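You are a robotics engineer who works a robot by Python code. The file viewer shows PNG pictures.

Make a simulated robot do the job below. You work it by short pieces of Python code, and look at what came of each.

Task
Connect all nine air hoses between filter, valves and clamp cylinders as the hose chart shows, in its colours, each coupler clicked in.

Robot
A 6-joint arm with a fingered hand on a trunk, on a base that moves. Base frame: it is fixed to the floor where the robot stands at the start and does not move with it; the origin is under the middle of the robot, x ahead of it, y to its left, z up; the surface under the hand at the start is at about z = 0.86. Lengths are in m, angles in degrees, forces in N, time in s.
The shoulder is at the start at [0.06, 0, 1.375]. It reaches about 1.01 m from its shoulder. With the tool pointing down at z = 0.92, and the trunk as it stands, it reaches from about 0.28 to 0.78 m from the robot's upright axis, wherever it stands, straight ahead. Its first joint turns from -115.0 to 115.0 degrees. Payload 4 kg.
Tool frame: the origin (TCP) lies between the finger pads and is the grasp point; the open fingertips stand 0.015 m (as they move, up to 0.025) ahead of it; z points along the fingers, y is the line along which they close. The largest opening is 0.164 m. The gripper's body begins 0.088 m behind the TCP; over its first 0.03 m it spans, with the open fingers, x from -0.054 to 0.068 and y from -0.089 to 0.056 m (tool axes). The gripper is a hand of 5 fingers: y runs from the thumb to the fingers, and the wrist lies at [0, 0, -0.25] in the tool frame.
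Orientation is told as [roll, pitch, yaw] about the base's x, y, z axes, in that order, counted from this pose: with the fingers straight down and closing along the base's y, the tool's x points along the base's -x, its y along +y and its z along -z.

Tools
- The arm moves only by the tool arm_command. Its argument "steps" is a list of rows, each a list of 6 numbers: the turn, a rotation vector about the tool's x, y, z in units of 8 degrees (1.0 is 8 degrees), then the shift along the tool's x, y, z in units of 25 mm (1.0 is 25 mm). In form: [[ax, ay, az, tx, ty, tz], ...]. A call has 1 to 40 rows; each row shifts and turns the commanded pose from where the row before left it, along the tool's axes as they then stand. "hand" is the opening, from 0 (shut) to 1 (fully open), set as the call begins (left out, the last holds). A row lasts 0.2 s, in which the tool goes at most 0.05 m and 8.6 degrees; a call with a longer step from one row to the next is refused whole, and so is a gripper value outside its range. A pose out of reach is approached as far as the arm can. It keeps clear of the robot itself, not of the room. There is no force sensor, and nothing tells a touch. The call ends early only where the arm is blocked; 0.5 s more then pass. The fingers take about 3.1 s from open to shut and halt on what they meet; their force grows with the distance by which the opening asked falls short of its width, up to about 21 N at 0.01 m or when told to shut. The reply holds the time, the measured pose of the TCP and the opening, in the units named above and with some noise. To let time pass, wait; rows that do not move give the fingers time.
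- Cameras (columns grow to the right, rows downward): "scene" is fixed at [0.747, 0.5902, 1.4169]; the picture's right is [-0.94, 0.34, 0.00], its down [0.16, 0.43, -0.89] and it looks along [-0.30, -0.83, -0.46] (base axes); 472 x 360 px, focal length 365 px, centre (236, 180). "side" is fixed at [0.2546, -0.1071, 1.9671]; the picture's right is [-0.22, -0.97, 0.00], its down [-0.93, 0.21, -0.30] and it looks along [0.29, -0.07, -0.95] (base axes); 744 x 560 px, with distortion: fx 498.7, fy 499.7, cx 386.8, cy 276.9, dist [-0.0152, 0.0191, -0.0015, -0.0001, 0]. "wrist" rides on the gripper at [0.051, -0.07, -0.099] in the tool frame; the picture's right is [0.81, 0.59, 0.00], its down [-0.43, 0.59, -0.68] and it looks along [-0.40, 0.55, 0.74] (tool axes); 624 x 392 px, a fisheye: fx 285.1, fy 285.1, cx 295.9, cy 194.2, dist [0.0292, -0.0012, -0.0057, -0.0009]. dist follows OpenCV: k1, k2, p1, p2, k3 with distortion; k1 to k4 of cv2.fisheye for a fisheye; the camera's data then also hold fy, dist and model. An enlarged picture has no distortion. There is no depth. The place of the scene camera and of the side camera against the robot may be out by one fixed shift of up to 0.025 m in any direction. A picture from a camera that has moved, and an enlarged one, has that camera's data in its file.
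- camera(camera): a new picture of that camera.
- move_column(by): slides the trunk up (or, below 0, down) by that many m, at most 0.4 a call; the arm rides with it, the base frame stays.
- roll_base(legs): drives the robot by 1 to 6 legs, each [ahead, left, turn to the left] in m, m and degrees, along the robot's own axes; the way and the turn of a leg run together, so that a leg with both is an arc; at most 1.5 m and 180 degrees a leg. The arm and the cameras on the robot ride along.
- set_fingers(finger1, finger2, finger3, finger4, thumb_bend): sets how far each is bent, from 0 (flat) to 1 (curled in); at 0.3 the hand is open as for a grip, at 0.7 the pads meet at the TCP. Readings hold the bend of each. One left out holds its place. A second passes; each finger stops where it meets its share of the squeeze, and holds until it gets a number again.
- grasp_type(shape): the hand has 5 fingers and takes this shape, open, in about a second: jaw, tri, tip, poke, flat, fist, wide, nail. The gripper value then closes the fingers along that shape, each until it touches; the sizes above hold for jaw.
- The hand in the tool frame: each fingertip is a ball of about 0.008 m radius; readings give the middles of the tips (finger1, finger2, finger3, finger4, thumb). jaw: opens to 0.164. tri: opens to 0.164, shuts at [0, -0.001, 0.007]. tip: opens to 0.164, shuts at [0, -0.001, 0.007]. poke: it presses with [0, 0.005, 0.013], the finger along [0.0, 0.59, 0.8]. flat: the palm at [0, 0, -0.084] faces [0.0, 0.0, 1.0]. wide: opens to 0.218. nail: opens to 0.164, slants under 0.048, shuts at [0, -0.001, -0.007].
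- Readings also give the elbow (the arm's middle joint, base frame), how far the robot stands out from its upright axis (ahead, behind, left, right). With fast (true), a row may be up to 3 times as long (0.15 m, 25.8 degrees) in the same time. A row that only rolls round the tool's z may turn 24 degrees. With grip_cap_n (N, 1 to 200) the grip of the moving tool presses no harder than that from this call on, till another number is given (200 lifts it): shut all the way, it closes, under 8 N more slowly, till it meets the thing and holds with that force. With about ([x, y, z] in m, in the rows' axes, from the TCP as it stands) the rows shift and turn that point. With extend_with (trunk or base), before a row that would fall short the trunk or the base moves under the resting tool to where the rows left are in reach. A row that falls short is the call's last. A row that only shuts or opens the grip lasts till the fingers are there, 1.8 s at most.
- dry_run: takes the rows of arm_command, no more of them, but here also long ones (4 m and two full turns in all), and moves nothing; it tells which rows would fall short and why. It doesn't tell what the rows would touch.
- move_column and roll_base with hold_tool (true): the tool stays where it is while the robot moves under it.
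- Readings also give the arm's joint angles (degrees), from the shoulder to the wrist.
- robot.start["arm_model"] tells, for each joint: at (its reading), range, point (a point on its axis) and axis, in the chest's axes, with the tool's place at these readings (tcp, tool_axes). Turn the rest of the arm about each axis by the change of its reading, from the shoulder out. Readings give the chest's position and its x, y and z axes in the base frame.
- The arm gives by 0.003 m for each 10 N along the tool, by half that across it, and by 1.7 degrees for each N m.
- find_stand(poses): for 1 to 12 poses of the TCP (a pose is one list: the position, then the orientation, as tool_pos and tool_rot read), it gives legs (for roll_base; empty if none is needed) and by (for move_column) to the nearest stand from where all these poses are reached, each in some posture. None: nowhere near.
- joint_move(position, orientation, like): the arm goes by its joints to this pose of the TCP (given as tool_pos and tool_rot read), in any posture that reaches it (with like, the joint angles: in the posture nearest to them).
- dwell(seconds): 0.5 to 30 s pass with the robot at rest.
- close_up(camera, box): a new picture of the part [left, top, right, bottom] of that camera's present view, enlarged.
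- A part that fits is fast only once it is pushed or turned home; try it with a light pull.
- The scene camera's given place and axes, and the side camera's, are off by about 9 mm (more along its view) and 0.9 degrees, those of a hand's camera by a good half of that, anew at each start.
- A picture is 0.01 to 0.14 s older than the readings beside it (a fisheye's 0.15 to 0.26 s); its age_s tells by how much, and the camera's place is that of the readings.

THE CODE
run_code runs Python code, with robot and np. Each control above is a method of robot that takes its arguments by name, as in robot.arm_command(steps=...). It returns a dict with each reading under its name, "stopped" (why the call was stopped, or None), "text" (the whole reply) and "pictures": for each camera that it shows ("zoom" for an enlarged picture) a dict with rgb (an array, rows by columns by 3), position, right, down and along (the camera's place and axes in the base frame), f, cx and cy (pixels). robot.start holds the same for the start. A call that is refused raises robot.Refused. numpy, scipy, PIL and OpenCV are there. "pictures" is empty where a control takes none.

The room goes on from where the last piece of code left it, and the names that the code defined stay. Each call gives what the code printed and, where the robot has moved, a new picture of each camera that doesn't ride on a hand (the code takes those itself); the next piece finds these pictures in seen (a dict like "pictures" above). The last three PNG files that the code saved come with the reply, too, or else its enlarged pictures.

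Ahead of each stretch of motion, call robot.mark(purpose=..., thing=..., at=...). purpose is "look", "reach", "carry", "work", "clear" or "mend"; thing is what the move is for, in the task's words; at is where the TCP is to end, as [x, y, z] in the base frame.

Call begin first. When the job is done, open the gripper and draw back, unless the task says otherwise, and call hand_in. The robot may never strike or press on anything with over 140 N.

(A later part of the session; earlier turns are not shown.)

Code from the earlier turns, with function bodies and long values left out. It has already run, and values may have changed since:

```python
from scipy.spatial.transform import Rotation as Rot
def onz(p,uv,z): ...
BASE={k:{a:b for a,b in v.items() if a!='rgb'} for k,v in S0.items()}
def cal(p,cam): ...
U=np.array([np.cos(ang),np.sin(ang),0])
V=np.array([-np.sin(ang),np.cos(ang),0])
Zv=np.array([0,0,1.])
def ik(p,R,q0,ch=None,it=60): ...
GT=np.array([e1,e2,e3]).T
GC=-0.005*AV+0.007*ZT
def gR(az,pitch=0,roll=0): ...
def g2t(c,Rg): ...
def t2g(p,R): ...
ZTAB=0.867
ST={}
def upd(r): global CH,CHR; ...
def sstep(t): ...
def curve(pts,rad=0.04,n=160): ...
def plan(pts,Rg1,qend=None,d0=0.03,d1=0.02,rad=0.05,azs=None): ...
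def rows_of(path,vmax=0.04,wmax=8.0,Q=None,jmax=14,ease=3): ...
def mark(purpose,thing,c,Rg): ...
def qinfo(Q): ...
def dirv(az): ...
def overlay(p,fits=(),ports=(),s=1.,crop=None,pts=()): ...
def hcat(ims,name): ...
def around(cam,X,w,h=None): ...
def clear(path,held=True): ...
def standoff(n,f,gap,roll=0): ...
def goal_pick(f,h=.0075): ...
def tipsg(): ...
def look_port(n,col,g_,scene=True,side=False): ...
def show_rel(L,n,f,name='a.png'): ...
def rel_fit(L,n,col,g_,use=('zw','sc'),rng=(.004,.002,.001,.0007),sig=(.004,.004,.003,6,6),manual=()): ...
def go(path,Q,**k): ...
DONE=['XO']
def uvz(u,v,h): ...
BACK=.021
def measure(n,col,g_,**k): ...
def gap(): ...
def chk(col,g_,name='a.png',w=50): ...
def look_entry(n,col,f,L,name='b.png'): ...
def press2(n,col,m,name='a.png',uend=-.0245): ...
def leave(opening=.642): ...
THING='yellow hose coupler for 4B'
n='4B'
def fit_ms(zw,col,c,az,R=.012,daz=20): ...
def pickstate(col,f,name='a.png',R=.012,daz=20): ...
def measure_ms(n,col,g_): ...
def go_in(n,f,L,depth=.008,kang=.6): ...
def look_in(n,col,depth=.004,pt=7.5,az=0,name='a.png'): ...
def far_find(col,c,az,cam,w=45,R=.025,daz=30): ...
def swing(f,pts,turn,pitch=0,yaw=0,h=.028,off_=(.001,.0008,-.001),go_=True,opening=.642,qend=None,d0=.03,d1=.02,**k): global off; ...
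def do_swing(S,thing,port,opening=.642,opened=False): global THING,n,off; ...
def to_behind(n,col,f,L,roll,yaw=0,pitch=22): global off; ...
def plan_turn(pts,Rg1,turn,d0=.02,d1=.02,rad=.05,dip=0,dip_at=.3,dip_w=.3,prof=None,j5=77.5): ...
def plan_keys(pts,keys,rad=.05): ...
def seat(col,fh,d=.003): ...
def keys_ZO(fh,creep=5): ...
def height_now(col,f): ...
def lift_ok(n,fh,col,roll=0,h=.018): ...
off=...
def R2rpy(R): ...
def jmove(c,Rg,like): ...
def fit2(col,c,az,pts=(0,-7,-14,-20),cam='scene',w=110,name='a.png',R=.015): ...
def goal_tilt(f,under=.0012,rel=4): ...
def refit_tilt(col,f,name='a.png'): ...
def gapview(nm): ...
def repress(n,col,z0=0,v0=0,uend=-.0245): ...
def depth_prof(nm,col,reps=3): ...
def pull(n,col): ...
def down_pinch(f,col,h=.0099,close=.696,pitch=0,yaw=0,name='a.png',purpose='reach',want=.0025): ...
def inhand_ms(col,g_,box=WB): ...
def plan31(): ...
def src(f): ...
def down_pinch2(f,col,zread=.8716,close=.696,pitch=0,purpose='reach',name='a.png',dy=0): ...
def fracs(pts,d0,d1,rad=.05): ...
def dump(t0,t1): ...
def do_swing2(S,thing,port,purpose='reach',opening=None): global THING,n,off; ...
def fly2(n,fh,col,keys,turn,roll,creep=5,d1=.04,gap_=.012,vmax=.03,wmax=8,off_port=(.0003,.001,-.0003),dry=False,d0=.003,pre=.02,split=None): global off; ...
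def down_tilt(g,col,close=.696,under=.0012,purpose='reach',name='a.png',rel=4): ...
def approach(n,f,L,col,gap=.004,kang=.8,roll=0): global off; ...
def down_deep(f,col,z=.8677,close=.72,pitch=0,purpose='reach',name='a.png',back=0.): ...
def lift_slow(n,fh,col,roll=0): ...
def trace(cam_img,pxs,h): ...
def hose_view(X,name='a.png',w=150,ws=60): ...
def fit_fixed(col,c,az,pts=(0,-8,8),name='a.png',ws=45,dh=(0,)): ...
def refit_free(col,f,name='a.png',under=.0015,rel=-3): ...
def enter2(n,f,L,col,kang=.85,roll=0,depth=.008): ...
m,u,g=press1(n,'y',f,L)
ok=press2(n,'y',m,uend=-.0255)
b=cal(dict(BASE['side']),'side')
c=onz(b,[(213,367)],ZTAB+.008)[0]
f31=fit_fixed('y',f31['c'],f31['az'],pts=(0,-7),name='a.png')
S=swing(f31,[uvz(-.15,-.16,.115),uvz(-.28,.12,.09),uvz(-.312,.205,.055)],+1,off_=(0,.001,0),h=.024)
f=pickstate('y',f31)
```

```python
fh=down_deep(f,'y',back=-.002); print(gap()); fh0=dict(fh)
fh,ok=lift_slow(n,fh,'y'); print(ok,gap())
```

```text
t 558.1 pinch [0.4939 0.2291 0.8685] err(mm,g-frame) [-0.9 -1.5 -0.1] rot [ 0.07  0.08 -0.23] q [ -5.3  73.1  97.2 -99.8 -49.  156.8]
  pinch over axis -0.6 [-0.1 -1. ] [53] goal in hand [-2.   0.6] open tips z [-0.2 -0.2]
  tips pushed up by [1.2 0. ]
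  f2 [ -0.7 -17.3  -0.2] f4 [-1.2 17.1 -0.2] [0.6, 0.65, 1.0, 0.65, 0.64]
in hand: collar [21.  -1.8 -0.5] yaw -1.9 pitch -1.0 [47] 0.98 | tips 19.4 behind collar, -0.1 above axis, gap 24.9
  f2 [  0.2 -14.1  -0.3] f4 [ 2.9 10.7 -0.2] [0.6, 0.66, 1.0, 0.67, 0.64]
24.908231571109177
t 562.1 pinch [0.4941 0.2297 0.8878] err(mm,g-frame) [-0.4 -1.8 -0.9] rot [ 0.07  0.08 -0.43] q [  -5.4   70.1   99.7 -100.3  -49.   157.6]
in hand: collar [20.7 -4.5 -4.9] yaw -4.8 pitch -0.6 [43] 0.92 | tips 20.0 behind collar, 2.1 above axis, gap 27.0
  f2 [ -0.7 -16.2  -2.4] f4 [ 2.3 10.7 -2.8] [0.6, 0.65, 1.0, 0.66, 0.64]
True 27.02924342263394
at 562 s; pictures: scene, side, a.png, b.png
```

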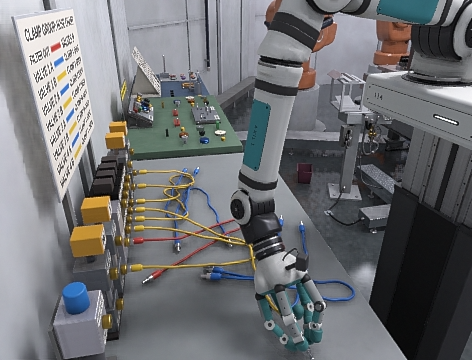

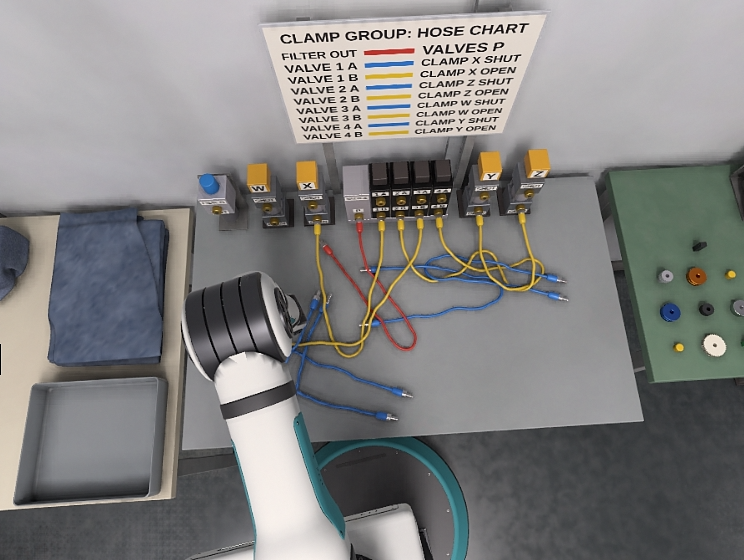

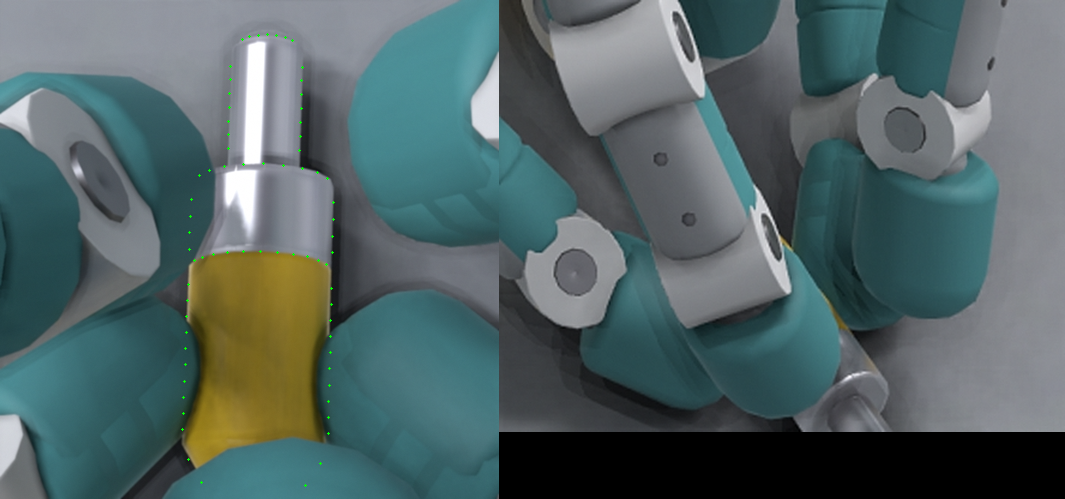

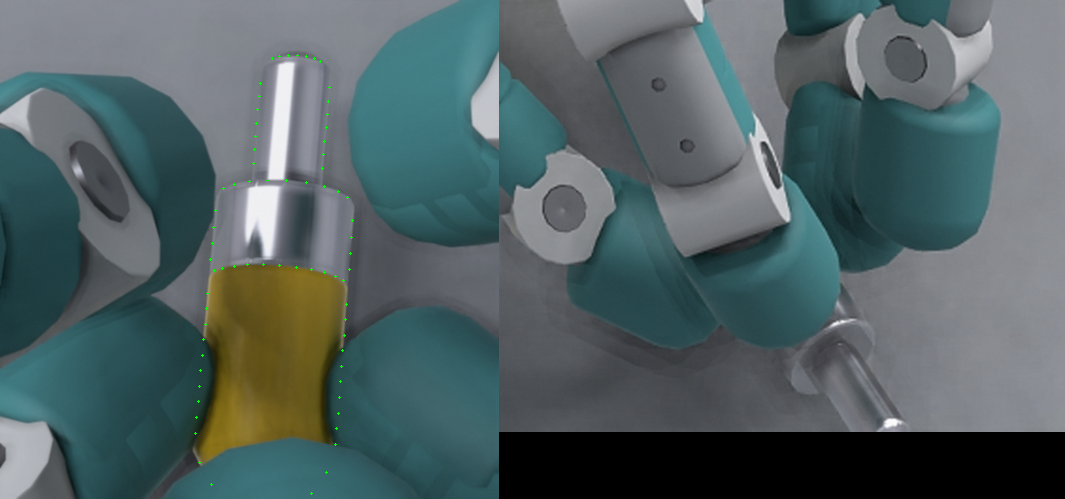

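```python
def keyed(keys,Rg1,c1,turn,d0=.003,d1=.03,pre=None,rad=.05):
    """keys (u,v,h,az,pitch): path through them to pose c1,Rg1"""
    from scipy.interpolate import PchipInterpolator
    cc,Rg=t2g(ST['cp'],ST['cR']); pts=[uvz(*k[:3]) for k in keys]+([c1-pre] if pre is not None else [])+[c1]
    C,s=curve([cc]+pts,rad); L_=s[-1]; E=lambda R:Rot.from_matrix(R).as_euler('ZYX',degrees=True)*[1,-1,1]
    e0,e1_=E(Rg),E(Rg1); sk=[s[np.argmin(np.linalg.norm(C-p,axis=1))] for p in pts[:len(keys)]]
    az=np.degrees(np.unwrap(np.radians([e0[0]]+[k[3] for k in keys]+[e1_[0]]))); x=[0]+sk+[max(L_-d1,sk[-1]+.004 if keys else .001)]
    pt=[e0[1]]+[k[4] for k in keys]+[e1_[1]]; ro=[e0[2]]+[k[5] if len(k)>5 else np.interp(xx,[0,x[-1]],[e0[2],e1_[2]]) for k,xx in zip(keys,sk)]+[e1_[2]]
    A=PchipInterpolator(x,np.c_[az,pt,ro])(np.clip(s,0,x[-1])); out=[];Q=[];q=ST['q'].copy()
    for c,a in zip(C,A):
        p,R=g2t(c,gR(*a)); q2,e=ik(p,R,q,it=30); assert e<1e-3 and np.abs(q2-q).max()<45,('IK',c,a,q2); q=q2; out.append((p,R)); Q.append(q)
    return out,np.array(Q),[int(np.argmin(np.linalg.norm(C-p,axis=1))) for p in pts[:len(keys)]]
def inhand_now(col,g_,name='b.png'):
    best=None
    import io,contextlib
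    for da in (0,9,-9,17,-17):
        g2=dict(g_); g2['az']=g_['az']+da; g2['c']=g_['c']+np.array([0,da*.00038,0]); buf=io.StringIO()
        try:
            with contextlib.redirect_stdout(buf): f,q=inhand_ms(col,g2)
        except Exception: continue
        s=f['n'][0]*f['inl']
        if best is None or s>best[0]: best=(s,f,q,buf.getvalue())
        if s>36: break
    print(best[3],end=''); cc,_=t2g(ST['cp']+off,ST['cR']); hcat([overlay(best[2],[best[1]],s=.7),overlay(around('scene',cc-U*.08-Zv*.03,200),s=1.3)],name); return best[1]
def fly3(n,fh,col,keys,roll=0,creep=3,yaw=0,gap_=.012,vmax=.026,wmax=7.5,off_port=(.0003,.001,-.0003),dry=False,split=None,pre=.014,d1=.02,lim=15):
    global off
    g_=dict(fh); g_['pt']=fh['pt']+creep; g_['c']=fh['c']+Zv*.0015*creep/5+np.array([0,yaw*.00035,0]); g_['az']=fh['az']+yaw
    off_=np.array(off_port); c1,Rg1=standoff(n,g_,gap_,roll); c1=c1-off_
    path,Q,ix=keyed(keys,Rg1,c1,0,d1=d1,pre=U*pre); qinfo(Q)
    if dry: clear(path); print('rows',len(rows_of(path,Q=Q,vmax=vmax,wmax=wmax))); print(np.round(Q[ix]).astype(int)); return
    mark('carry',THING,c1,Rg1)
    if split is not None:
        i=ix[split]; go(path[:i+1],Q[:i+1],vmax=vmax,wmax=wmax,ease=2); tipsg()
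        if gap()<23.5: print('NOT HELD',gap()); return None,None
        h=inhand_now(col,fh)
        if abs(h['az']-fh['az'])>lim or gap()<24.8: print('PAUSED'); return h,None
        path,Q=path[i:],Q[i:]
    go(path,Q,vmax=vmax,wmax=wmax); tipsg(); off=off_; print('gap %.1f'%gap())
    return measure_ms(n,col,g_)
fh['c'][2]=-.003
K31=[(-.255,.24,.04,72,2),(-.175,.222,.05,42,3),(-.105,.17,.056,14,2),(-.078,.118,.054,0,0)]
fly3(n,fh,'y',K31,dry=True,yaw=4)
f,L=fly3(n,fh,'y',K31,split=1,yaw=4)
```

```text
q min [ -12.   66.   95. -101.  -49.  133.] max [ -5.  70. 107.  28. -29. 157.] end [-10.  68.  95.  28. -29. 133.] ok True
max u (mm) [-209. -219. -198. -177. -148. -120.  -95.  -73.  -53.  -35.   -8.] worst -8
min h (mm) [18. 24. 30. 34. 38. 41. 44. 45. 45. 43. 41.] worst 18
nose pitch [0, 1, 2, 3, 3, 3, 3, 2, 1, 0, -2]
rows 18
[[ -6  68 105 -72 -48 153]
 [ -9  67 107 -36 -46 149]
 [-12  66 104  -3 -41 145]
 [-10  67 101  13 -36 140]]
q min [ -12.   66.   95. -101.  -49.  133.] max [ -5.  70. 107.  28. -29. 157.] end [-10.  68.  95.  28. -29. 133.] ok True
t 564.3 pinch [0.626  0.1962 0.9095] err(mm,g-frame) [-0.7 -2.4 -1. ] rot [ 0.14  0.34 -0.  ] q [ -8.7  66.9 106.7 -36.9 -45.6 149.1]
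  f2 [ -0.7 -16.2  -2.4] f4 [ 1.2 10.  -2.4] [0.6, 0.65, 1.0, 0.66, 0.64]
in hand: collar [21.8 -3.9 -6.7] yaw -2.8 pitch 4.5 [48] 0.96 | tips 21.2 behind collar, 6.0 above axis, gap 26.2
t 566.8 pinch [0.7337 0.0631 0.9107] err(mm,g-frame) [ 1.2  0.6 -1.3] rot [-0.04 -0.19 -0.  ] q [-10.2  67.8  94.6  27.9 -29.6 132.7]
  f2 [ -0.7 -16.2  -2.4] f4 [ 1.2 10.  -2.4] [0.6, 0.65, 1.0, 0.66, 0.64]
gap 26.2
scene tie [0.2 0.  0.1] 21 0.03
cam shift [ 0.2 -1.7  0.2] slide -1.8 | tip u,v,z [-11.2  -1.3   1.9] yaw 1.2 pitch 9.4 sd [0.07 0.07 0.13 0.34 0.47 1.04] [41, 14] 0.97 | in hand [21.5 -3.  -2.7] 0.4 11.8
at 567 s; pictures: scene, side, b.png, a.png
```

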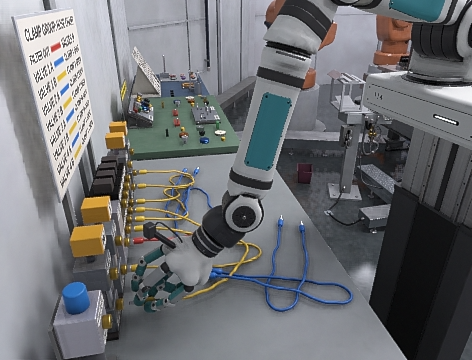

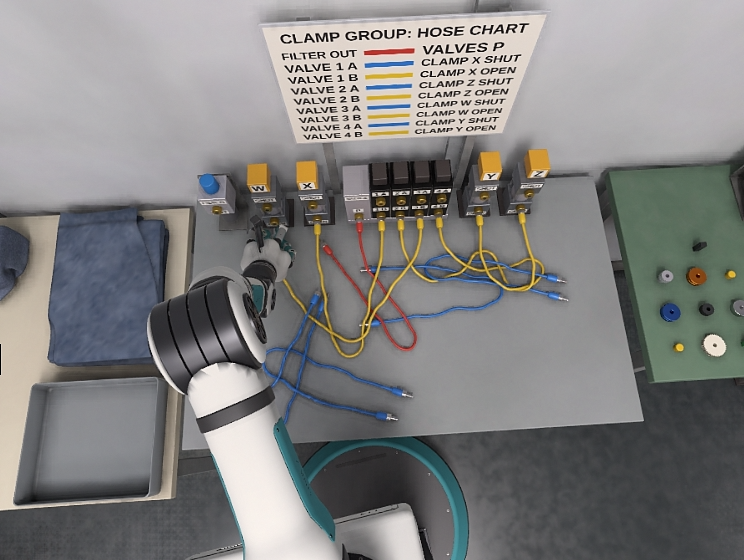

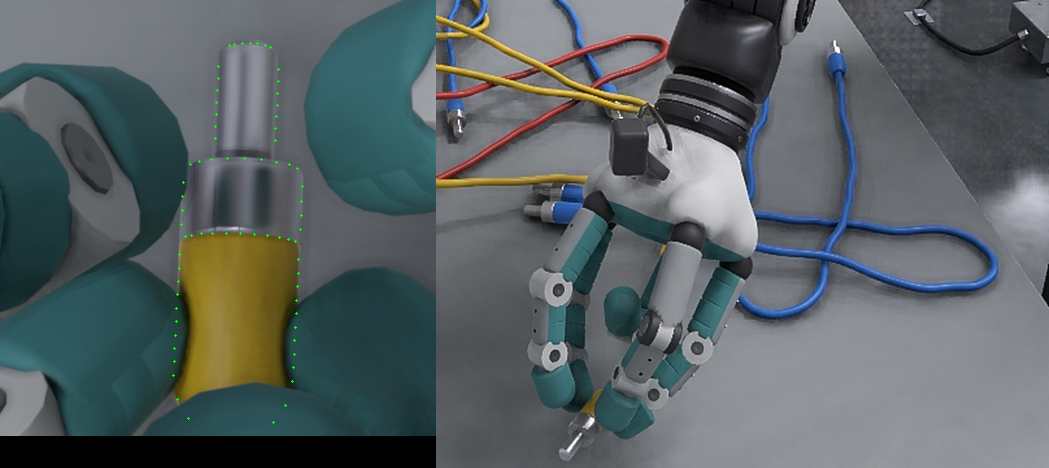

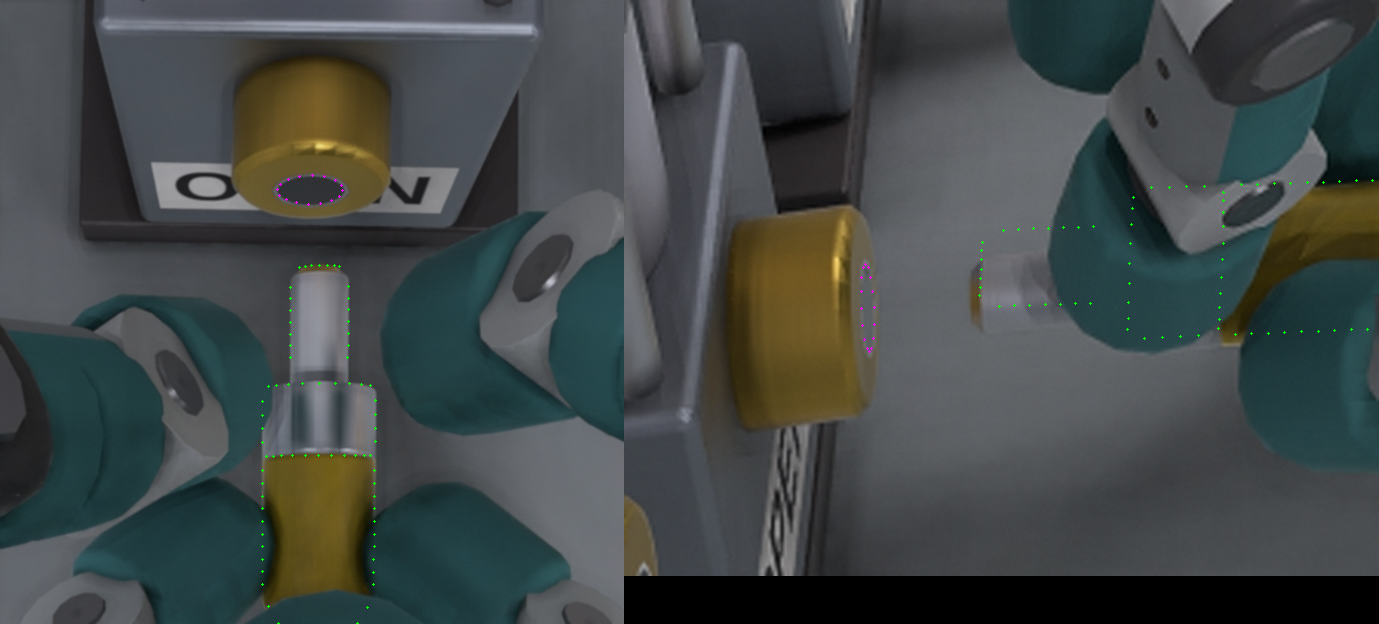

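```python
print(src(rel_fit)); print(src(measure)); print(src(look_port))
def refit_best(L,n,col,g_):
    import io,contextlib; best=None
    for dp in (0,-5,5):
      for dz in (0,-.002,.002):
        g2=dict(g_); g2['pt']=g_['pt']+dp; g2['c']=g_['c']+np.array([0,0,dz+dp*.00035]); buf=io.StringIO()
        try:
            with contextlib.redirect_stdout(buf): f=rel_fit(L,n,col,g2)
        except Exception: continue
        s=(f['n'][0]+1.5*f['n'][1])*f['inl']
        if best is None or s>best[0]: best=(s,f,buf.getvalue())
    print(best[2],end=''); show_rel(L,n,best[1]); return best[1]
f=refit_best(L,n,'y',f['g'])
```

```text
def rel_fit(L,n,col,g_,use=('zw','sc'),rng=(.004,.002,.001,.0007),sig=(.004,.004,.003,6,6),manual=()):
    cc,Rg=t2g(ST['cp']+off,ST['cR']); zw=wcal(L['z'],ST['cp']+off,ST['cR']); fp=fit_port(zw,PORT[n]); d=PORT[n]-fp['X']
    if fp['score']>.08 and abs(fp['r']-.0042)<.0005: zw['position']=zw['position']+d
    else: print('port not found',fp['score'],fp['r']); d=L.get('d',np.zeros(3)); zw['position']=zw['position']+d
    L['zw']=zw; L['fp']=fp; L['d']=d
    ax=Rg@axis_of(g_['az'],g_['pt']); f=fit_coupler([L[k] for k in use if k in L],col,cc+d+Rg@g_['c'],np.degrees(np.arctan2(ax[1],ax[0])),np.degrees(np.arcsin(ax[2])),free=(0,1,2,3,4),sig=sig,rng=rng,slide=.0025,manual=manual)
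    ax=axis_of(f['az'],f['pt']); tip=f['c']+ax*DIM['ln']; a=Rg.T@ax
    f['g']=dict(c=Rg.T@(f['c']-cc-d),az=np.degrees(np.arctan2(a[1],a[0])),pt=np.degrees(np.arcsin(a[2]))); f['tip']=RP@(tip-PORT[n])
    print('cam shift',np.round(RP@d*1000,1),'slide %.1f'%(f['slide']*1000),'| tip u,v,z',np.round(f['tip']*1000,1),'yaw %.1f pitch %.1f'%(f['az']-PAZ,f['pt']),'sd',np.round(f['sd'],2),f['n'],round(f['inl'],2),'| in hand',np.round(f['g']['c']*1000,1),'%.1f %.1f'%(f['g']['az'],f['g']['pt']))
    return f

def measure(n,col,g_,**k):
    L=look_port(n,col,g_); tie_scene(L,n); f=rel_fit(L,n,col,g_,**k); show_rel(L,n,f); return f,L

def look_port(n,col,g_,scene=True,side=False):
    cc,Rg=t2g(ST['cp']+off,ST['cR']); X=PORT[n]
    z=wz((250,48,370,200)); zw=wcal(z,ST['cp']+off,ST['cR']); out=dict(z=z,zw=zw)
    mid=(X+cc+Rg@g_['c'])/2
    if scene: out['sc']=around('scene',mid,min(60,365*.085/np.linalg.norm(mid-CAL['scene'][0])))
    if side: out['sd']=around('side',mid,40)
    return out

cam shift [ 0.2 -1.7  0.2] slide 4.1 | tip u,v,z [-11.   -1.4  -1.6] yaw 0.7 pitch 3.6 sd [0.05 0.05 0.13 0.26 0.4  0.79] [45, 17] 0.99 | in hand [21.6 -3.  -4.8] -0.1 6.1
at 567 s; pictures: a.png
```

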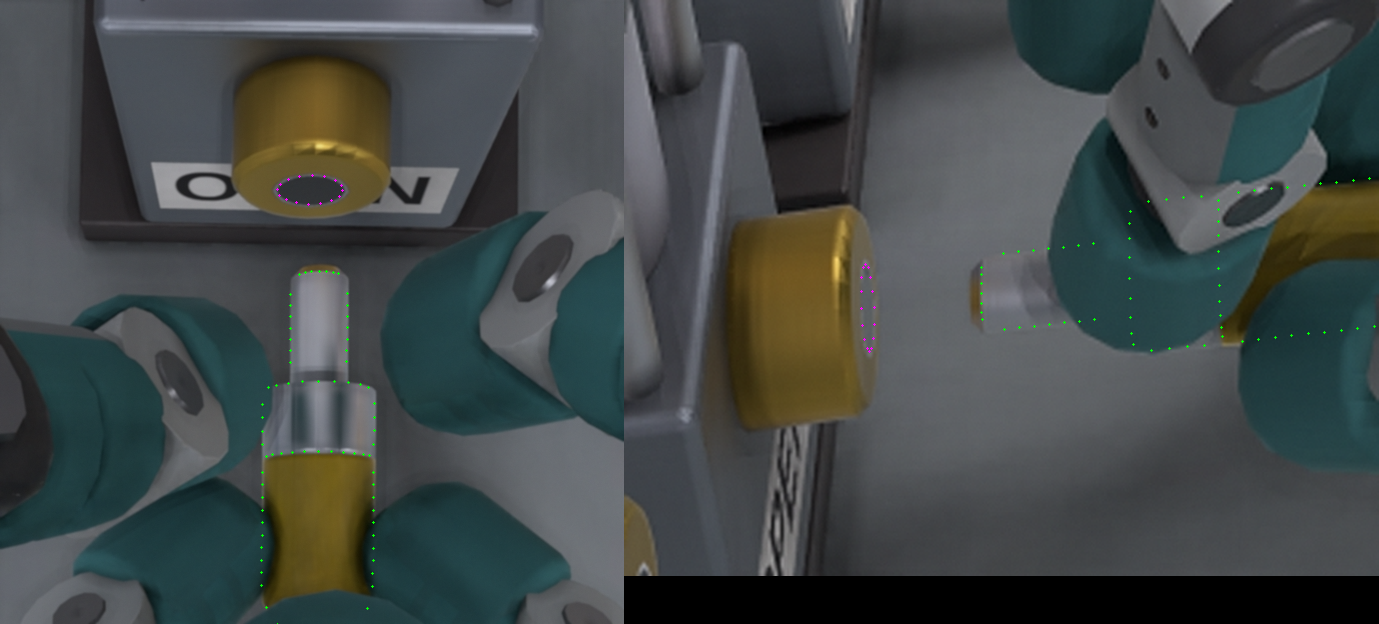

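```python
def enter2(n,f,L,col,kang=.85,roll=0,depth=.0068):
    f,L=approach(n,f,L,col,kang=kang,roll=roll)
    if f['n'][1]<16: f=refit_best(L,n,col,f['g'])
    good=f['n'][0]>25 and np.abs(f['tip'][1:]).max()<.003 and -.007<f['tip'][0]<-.0012; print(good,'gap %.1f'%gap())
    if good: go_in(n,f,L,depth=depth,kang=.5); g=look_entry(n,col,f,L); print('gap %.1f'%gap())
    return f,L,good
f,L,good=enter2(n,f,L,'y',kang=.7)
```

```text
t 567.5 pinch [0.741  0.0644 0.914 ] err(mm,g-frame) [ 1.   1.3 -1.2] rot [ 0.12 -0.26  0.07] q [-10.   67.2  92.6  31.4 -25.  129.4]
  f2 [ -0.7 -16.2  -2.4] f4 [ 1.2 10.  -2.4] [0.6, 0.65, 1.0, 0.66, 0.64]
scene tie [0.2 0.  0.2] 21 0.04
cam shift [-0.2  0.7 -0.1] slide 2.3 | tip u,v,z [-4.3  1.6  1.2] yaw 1.7 pitch 3.1 sd [0.05 0.06 0.12 0.29 0.39 0.78] [42, 18] 0.97 | in hand [21.5 -2.6 -4. ] 1.4 8.0
True gap 26.2
t 569.4 pinch [0.7518 0.0606 0.9142] err(mm,g-frame) [ 0.9  0.4 -0.7] rot [-0.15  0.03 -0.14] q [ -9.6  67.8  89.6  37.5 -21.5 123.5]
  f2 [ -1.7 -10.1   0.5] f4 [-0.1  4.7 -0.6] [0.6, 0.68, 1.0, 0.7, 0.64]
entry: collar u -11.3 [3]
gap 15.0
at 569 s; pictures: scene, side, a.png, b.png
```

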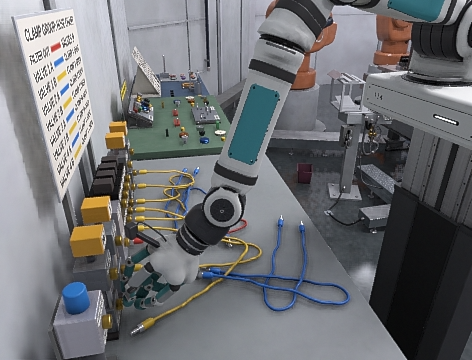

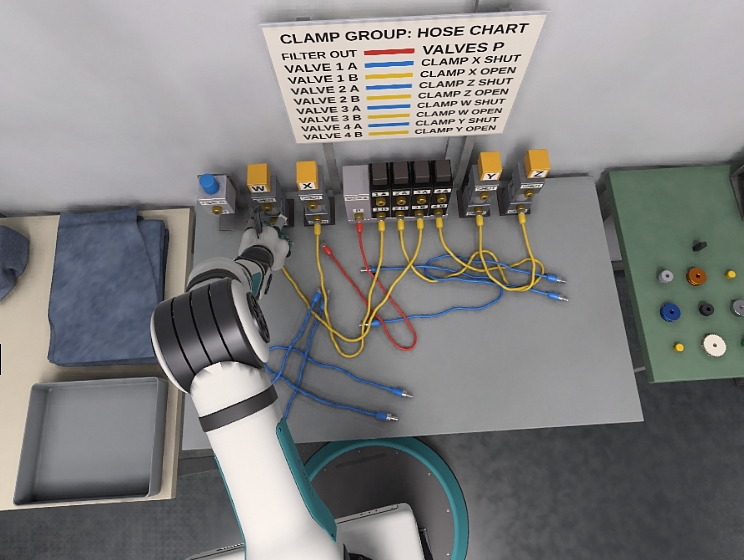

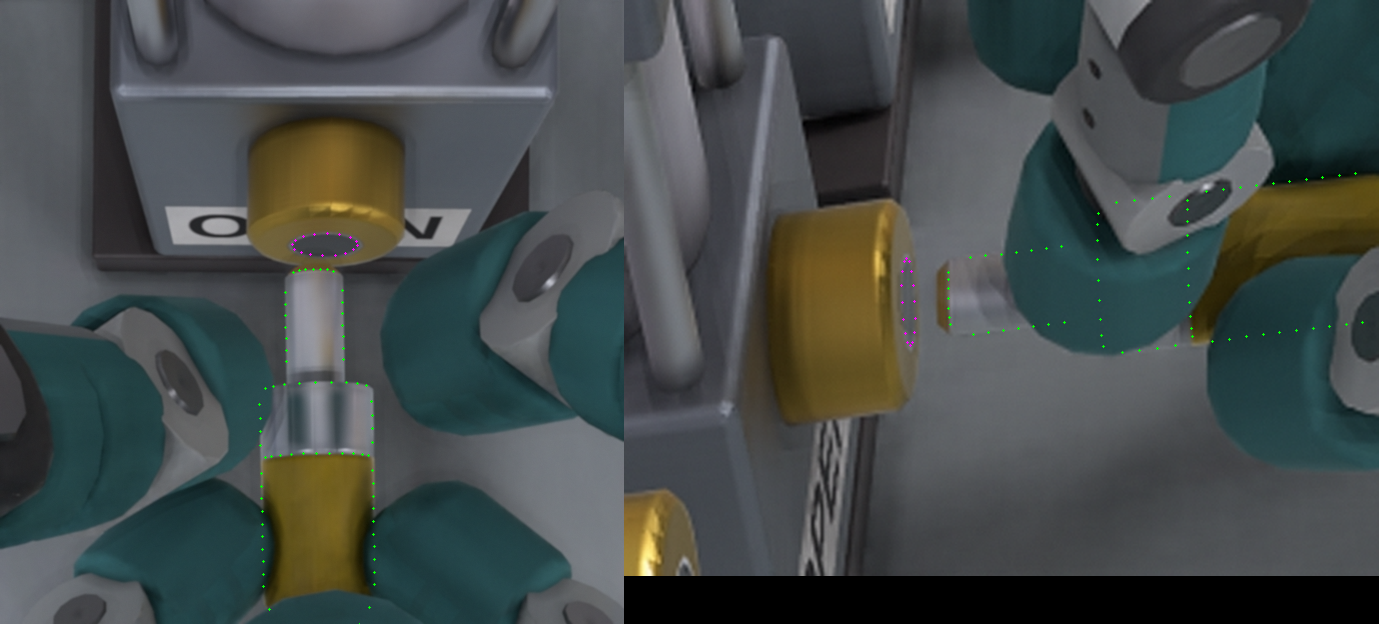

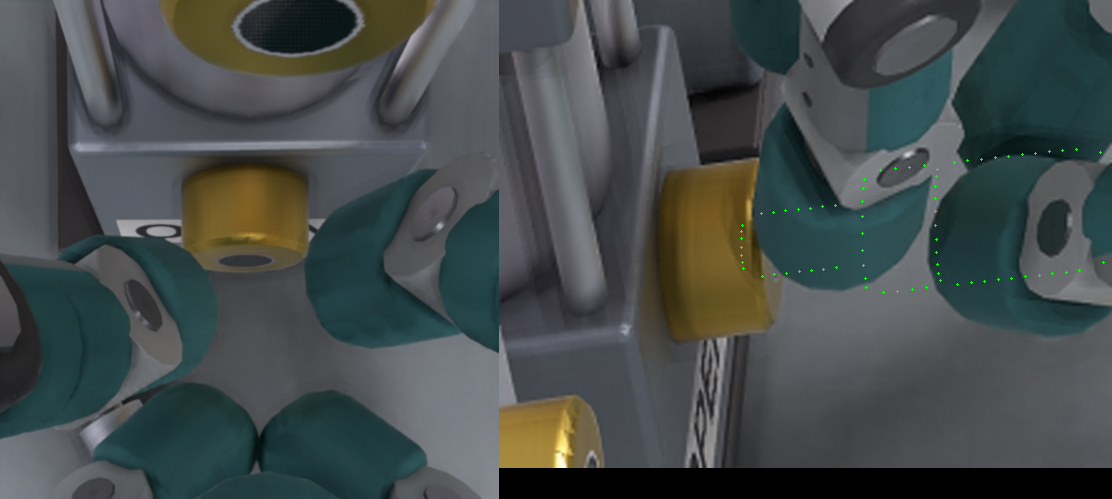

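```python
sc=cal(dict(BASE['scene']),'scene'); c=onz(sc,[(140,328)],ZTAB+.0073)[0]
f31,im=far_find('y',c,28,'scene'); hcat([im,overlay(around('scene',c,130),s=1.5)],'a.png')
cg,Rg1=goal_pick(f31,.009); cc,Rg=t2g(ST['cp'],ST['cR']); o=np.array([.0003,.001,0])
path,Q=plan_turn([cc-U*.022+V*.005,cg-o+Zv*.026],Rg1,+1,d0=.012,d1=.003,rad=.02); qinfo(Q); clear(path,False); S=(path,Q,cg,Rg1,o)
```

```text
y collar uv [-0.0235  0.129 ] az 19.9 [60] 1.0
turn 30 length 0.04 dip 0.0
q min [-10.  67.  90. -27. -32. 124.] max [ -1.  71.  95.  37. -21. 154.] end [ -1.  71.  92. -26. -32. 154.] ok True
max u (mm) [  5.   2.  -2.  -6.  -8. -10.  -9.  -8.  -7.  -5.  -3.] worst 5
min h (mm) [44. 44. 44. 44. 43. 41. 38. 34. 31. 28. 25.] worst 25
nose pitch [-7, -7, -7, -7, -6, -5, -4, -2, -1, 0, 0]
at 569 s; pictures: a.png
```

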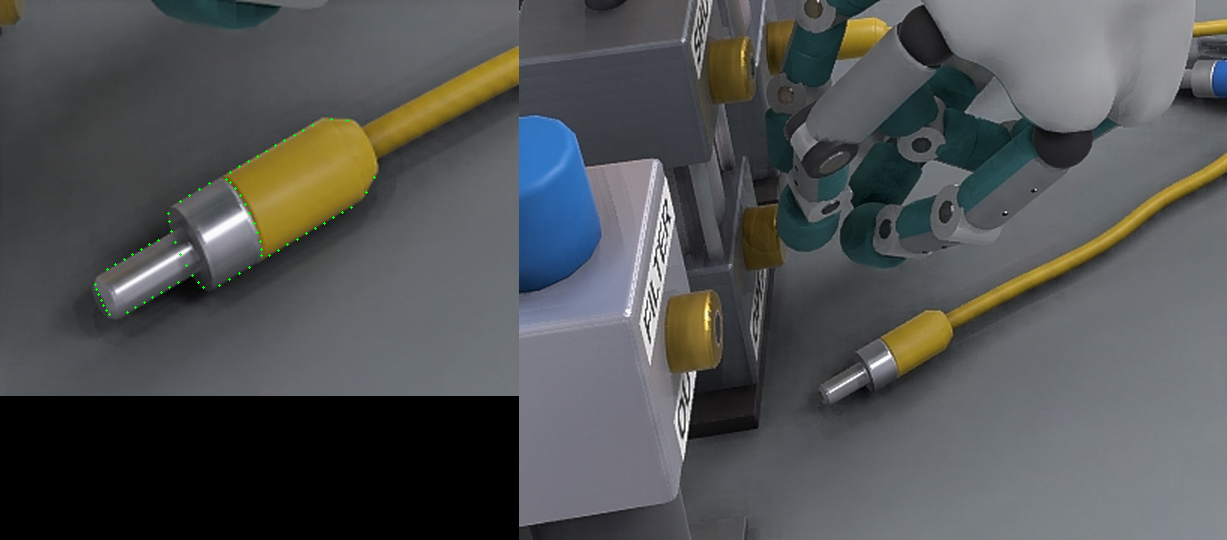

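```python
Rg1=gR(f31['az']-6,2)
path,Q=plan_turn([cc-U*.024+V*.005,cg-o+Zv*.024],Rg1,+1,d0=.012,d1=.003,rad=.02); clear(path,False); S=(path,Q,cg,Rg1,o)
path_=path; THING='yellow hose coupler for W OPEN'; mark('mend',THING,cg,Rg1); upd(robot.set_fingers(finger2=.651,finger4=.651)); go(path,Q,vmax=.012,wmax=6); off=o.copy(); tipsg()
f=pickstate('y',f31,R=.008)
```

```text
turn 24 length 0.04 dip 0.0
max u (mm) [  5.   1.  -3.  -7. -10. -12. -12. -10.  -9.  -7.  -5.] worst 5
min h (mm) [44. 44. 44. 44. 43. 40. 37. 33. 30. 26. 23.] worst 23
nose pitch [-7, -7, -7, -7, -5, -4, -2, -1, 1, 2, 2]
t 572.7 pinch [0.7413 0.0773 0.8937] err(mm,g-frame) [ 0.4 -0.3 -0.4] rot [ 0.03  0.07 -0.17] q [ -3.6  72.1  92.6 -13.6 -35.1 148.7]
  f2 [ -1.8 -16.7  -0.9] f4 [-0.9 17.3  0.8] [0.6, 0.65, 1.0, 0.65, 0.64]
y collar uv [-0.0231  0.1289] az 20.2 [47] 0.9
pinch goal in hand frame [ -0.5  -0.3 -25. ] daz 6.2 | hand higher than thought: camera -4.4 reading -0.4
at 573 s; pictures: scene, side, a.png
```

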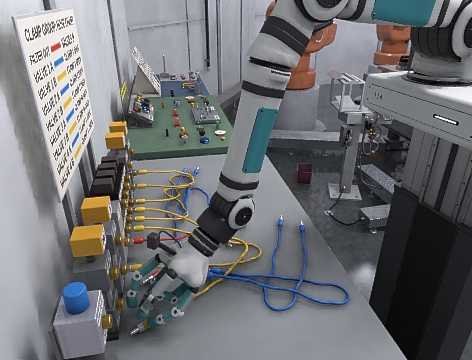

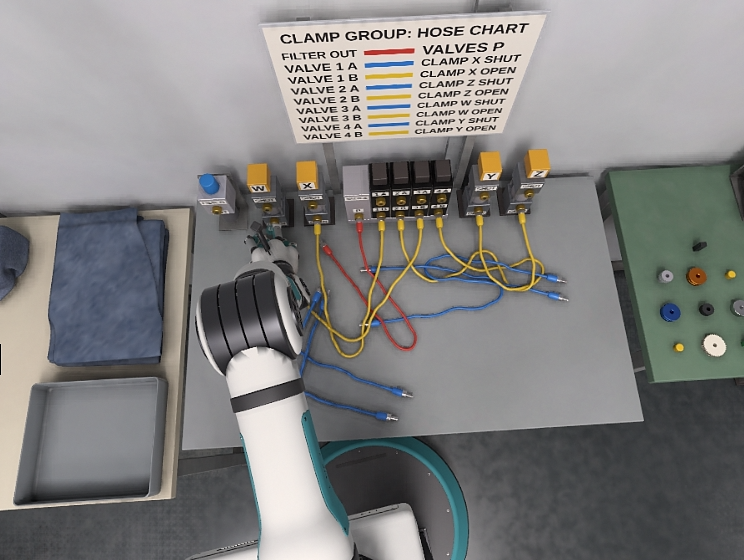

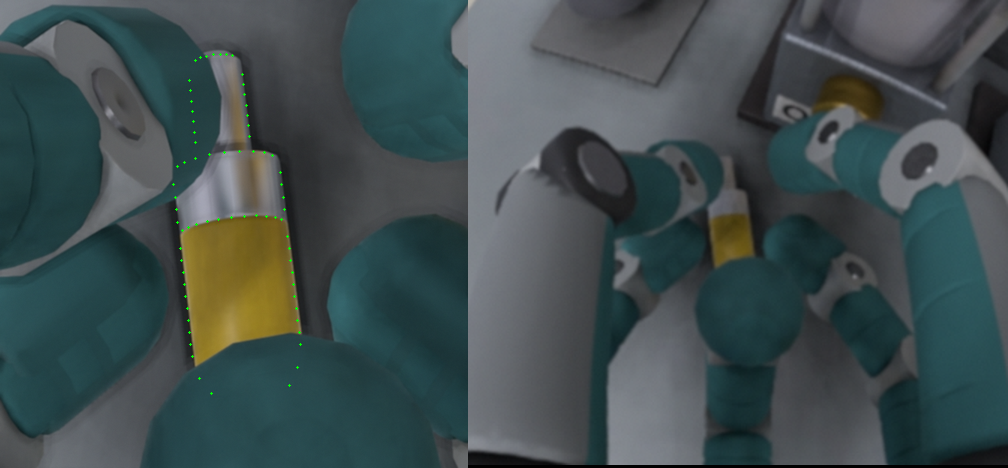

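```python
def down_deep(f,col,z=.8677,close=.70,pitch=0,purpose='reach',name='a.png',back=0.,yaw=0):
    cg,Rg1=goal_pick(f,h=.008); cg=cg-dirv(f['az'])*back; Rg1=Rg1@gR(yaw,pitch); mark(purpose,THING,cg,Rg1); t0=(ST['tips']-GC)@GT
    cr,_=t2g(ST['p'],ST['R']); cc,_=t2g(ST['cp'],ST['cR']); goal=cg-off; goal[2]=z-np.clip((cr-cc)[2]*.7,-.0012,.0008)
    path,Q=plan(([goal+Zv*.013] if cc[2]-goal[2]>.018 else [])+[goal],Rg1,d0=0,d1=.009,rad=.004); go(path,Q,vmax=.007,wmax=4)
    o,g,d=height_now(col,f); t1=(ST['tips']-GC)@GT; print('  tips pushed up by',np.round((t1-t0)[[1,3],2]*1000,1)); tipsg()
    upd(robot.set_fingers(finger2=close,finger4=close)); a=Rg1.T@dirv(f['az'])
    return chk(col,dict(c=a*(BACK+.002+back)-Zv*.001,az=np.degrees(np.arctan2(a[1],a[0])),pt=np.degrees(np.arcsin(a[2]))),name)
fh=down_deep(f,'y',yaw=-6,pitch=2,purpose='mend',name='c.png'); print(gap())
fh,ok=lift_slow(n,fh,'y'); print(ok,gap())
if gap()>25:
    fh['c'][2]=-.004
    f,L=fly3(n,fh,'y',[(-.055,.112,.042,5,0)],creep=3,vmax=.01,wmax=5,pre=.006,d1=.004,gap_=.009)
```

```text
t 574.3 pinch [0.7416 0.0774 0.8687] err(mm,g-frame) [0.4 0.  0.7] rot [-0.06  0.03 -0.01] q [ -3.4  76.   89.1 -14.2 -35.5 148.7]
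  pinch over axis -1.8 [-1.8 -1.7] [49] goal in hand [-1.7 -0.5] open tips z [0.8 0.8]
  tips pushed up by [1.7 0. ]
  f2 [ -0.9 -16.8   0.8] f4 [-0.9 17.3  0.8] [0.6, 0.66, 1.0, 0.65, 0.64]
in hand: collar [23.1  1.6 -1.4] yaw 2.5 pitch -1.2 [44] 0.96 | tips 19.7 behind collar, 0.5 above axis, gap 24.7
  f2 [  3.  -11.7   0.2] f4 [ 3.9 13.  -1.1] [0.6, 0.66, 1.0, 0.65, 0.64]
24.737218922101977
t 577.6 pinch [0.742  0.0781 0.8885] err(mm,g-frame) [0.9 0.6 0.4] rot [-0.01 -0.05  0.13] q [ -3.4  73.   91.6 -14.5 -35.  148.9]
in hand: collar [21.3  0.1 -4.7] yaw -3.8 pitch -2.7 [43] 0.98 | tips 20.4 behind collar, 0.8 above axis, gap 25.1
  f2 [  0.6 -11.4  -4. ] f4 [ 1.4 13.6 -1.9] [0.6, 0.65, 1.0, 0.64, 0.64]
True 25.111750237687534
q min [ -9.  68.  92. -14. -35. 137.] max [ -3.  73.  97.  20. -32. 149.] end [ -9.  68.  96.  20. -32. 137.] ok True
t 579.4 pinch [0.7354 0.0573 0.9123] err(mm,g-frame) [ 1.4 -0.6  0. ] rot [-0.05  0.25 -0.01] q [ -8.8  68.1  95.4  20.8 -31.9 136.1]
  f2 [ -0.7 -12.   -4.8] f4 [ 1.  13.7 -3.3] [0.6, 0.65, 1.0, 0.64, 0.64]
gap 25.9
scene tie [ 0.3 -0.   0.2] 21 0.1
cam shift [-0.4 -1.4 -0.2] slide 2.9 | tip u,v,z [-8.9 -0.3 -2.2] yaw 1.5 pitch 0.8 sd [0.06 0.06 0.1  0.32 0.44 0.95] [38, 14] 0.98 | in hand [21.9  0.8 -5.4] -2.3 1.1
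at 580 s; pictures: scene, side, c.png, b.png, a.png
```

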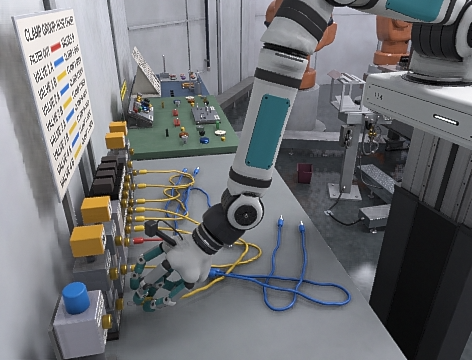

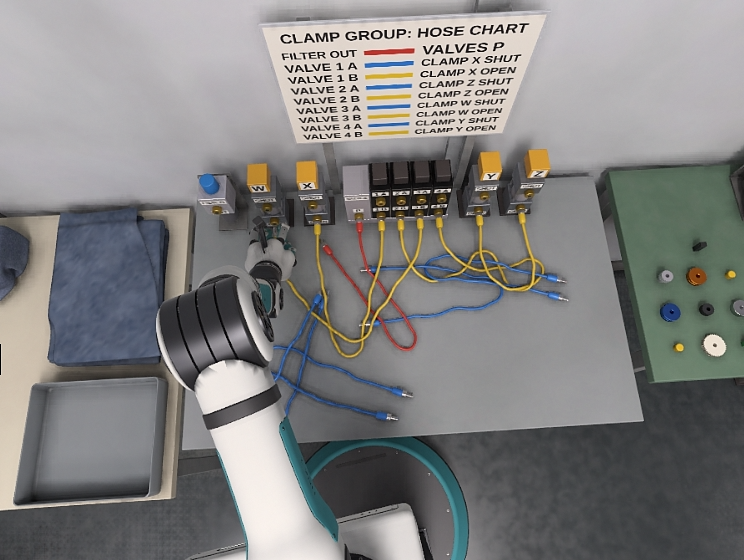

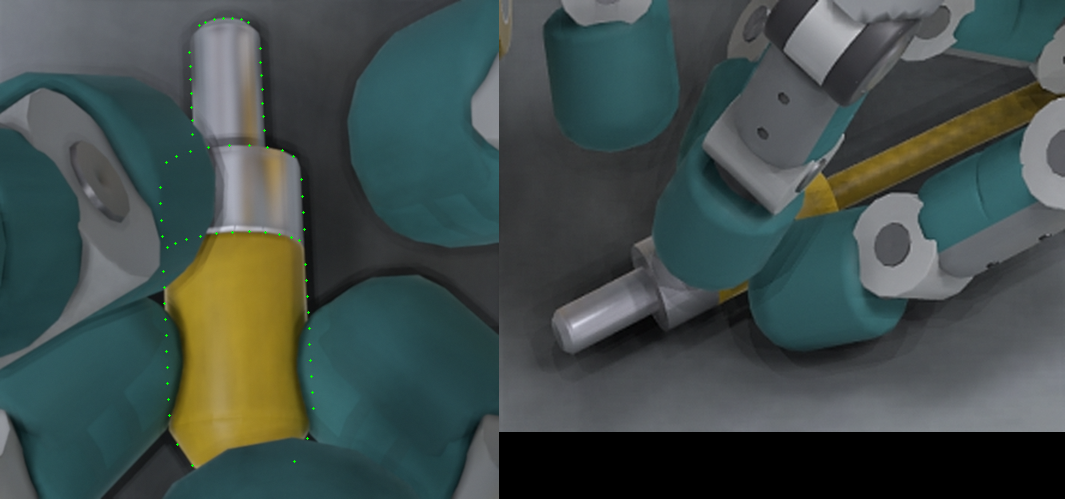

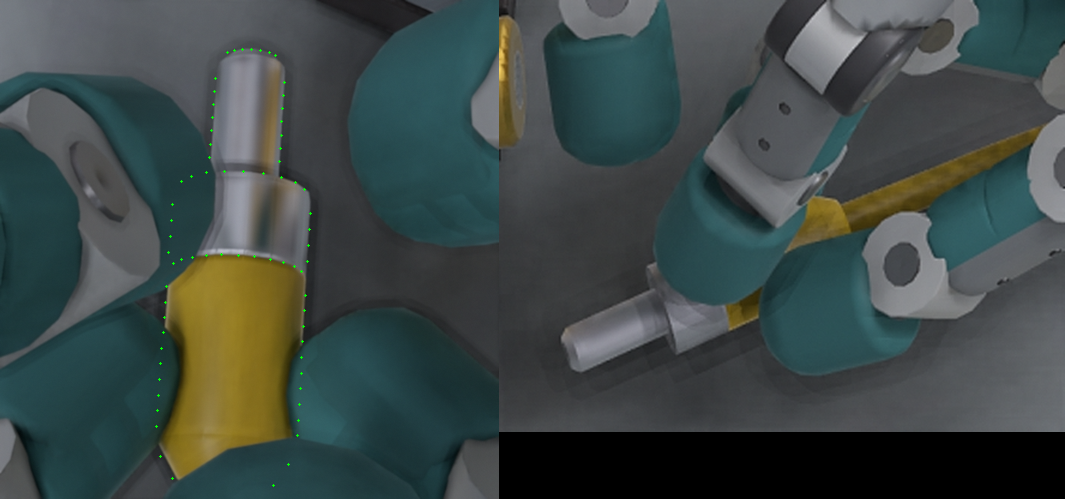

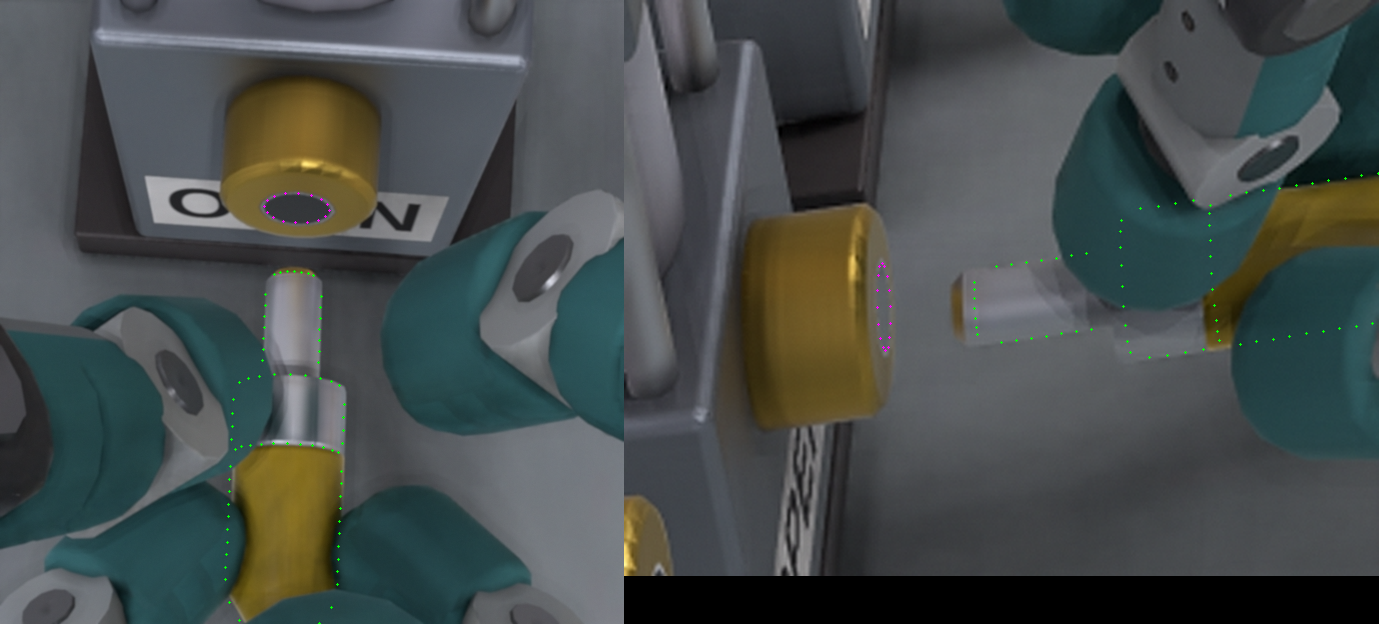

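```python
f=refit_best(L,n,'y',f['g'])
f,L=approach(n,f,L,'y',gap=.003,kang=.7); f=refit_best(L,n,'y',f['g'])
```

```text
cam shift [-0.4 -1.4 -0.2] slide 2.9 | tip u,v,z [-8.9 -0.3 -2.3] yaw 1.4 pitch 0.7 sd [0.06 0.06 0.1  0.32 0.4  1.03] [35, 17] 1.0 | in hand [21.9  0.8 -5.3] -2.4 1.0
t 580.5 pinch [0.7411 0.0576 0.9148] err(mm,g-frame) [ 1.1 -0.3 -0. ] rot [-0.04 -0.3   0.32] q [ -9.   68.2  94.4  22.4 -31.1 135.3]
  f2 [  1.3 -13.2  -2.6] f4 [ 0.9 13.9 -4.9] [0.6, 0.65, 1.0, 0.64, 0.64]
scene tie [ 0.2 -0.   0.2] 22 0.09
cam shift [0.1 0.1 0. ] slide 3.2 | tip u,v,z [-2.5  5.6  0.4] yaw 11.7 pitch 5.8 sd [0.06 0.05 0.08 0.21 0.31 0.8 ] [29, 30] 0.98 | in hand [22.9  3.4 -6.5] 8.9 6.6
cam shift [0.1 0.1 0. ] slide 4.7 | tip u,v,z [-2.5  5.5  0.3] yaw 10.0 pitch 4.4 sd [0.05 0.06 0.09 0.25 0.34 1.07] [34, 32] 0.97 | in hand [22.8  3.7 -6.2] 7.3 5.2
at 581 s; pictures: scene, side, a.png
```

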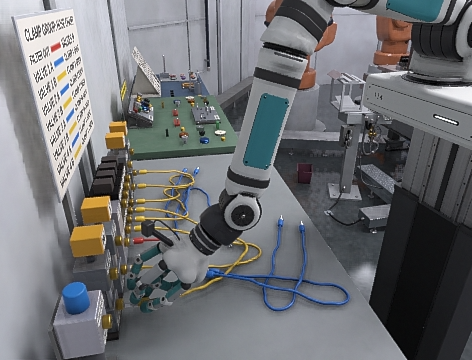

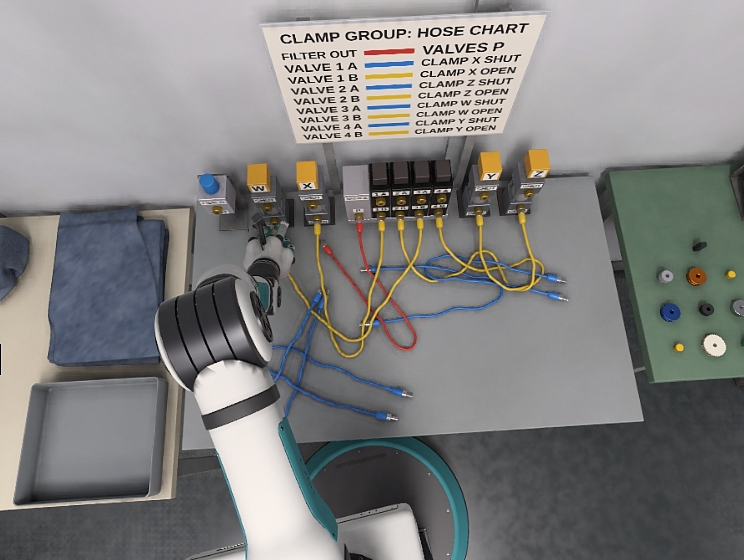

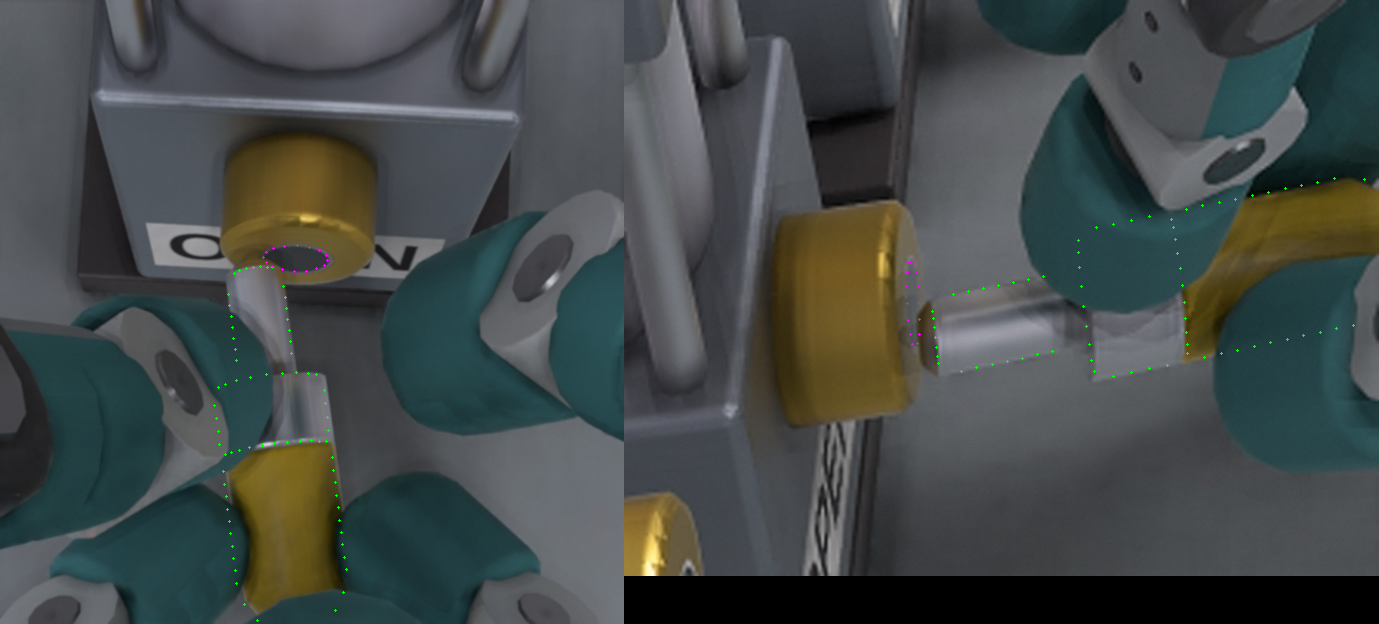

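```python
f,L=approach(n,f,L,'y',gap=.0035,kang=.75); f=refit_best(L,n,'y',f['g'])
```

```text
t 581.9 pinch [0.7394 0.059  0.9158] err(mm,g-frame) [ 0.5  1.5 -0.9] rot [-0.12  0.17  0.08] q [-11.1  67.4  92.2  41.2 -26.6 124.6]
  f2 [  1.3 -13.2  -2.6] f4 [ 0.6 13.7 -5.3] [0.6, 0.66, 1.0, 0.64, 0.64]
scene tie [0.2 0.  0.2] 23 0.06
cam shift [0.9 0.3 0.3] slide 1.4 | tip u,v,z [-2.8  1.9  2.1] yaw 6.4 pitch 5.0 sd [0.06 0.06 0.1  0.26 0.35 0.94] [33, 24] 0.92 | in hand [22.6  4.3 -5.4] 11.2 9.0
cam shift [0.9 0.3 0.3] slide 1.4 | tip u,v,z [-2.8  1.9  2.1] yaw 6.3 pitch 5.0 sd [0.05 0.06 0.1  0.26 0.36 0.87] [35, 25] 0.92 | in hand [22.6  4.3 -5.4] 11.1 9.0
at 582 s; pictures: scene, side, a.png
```

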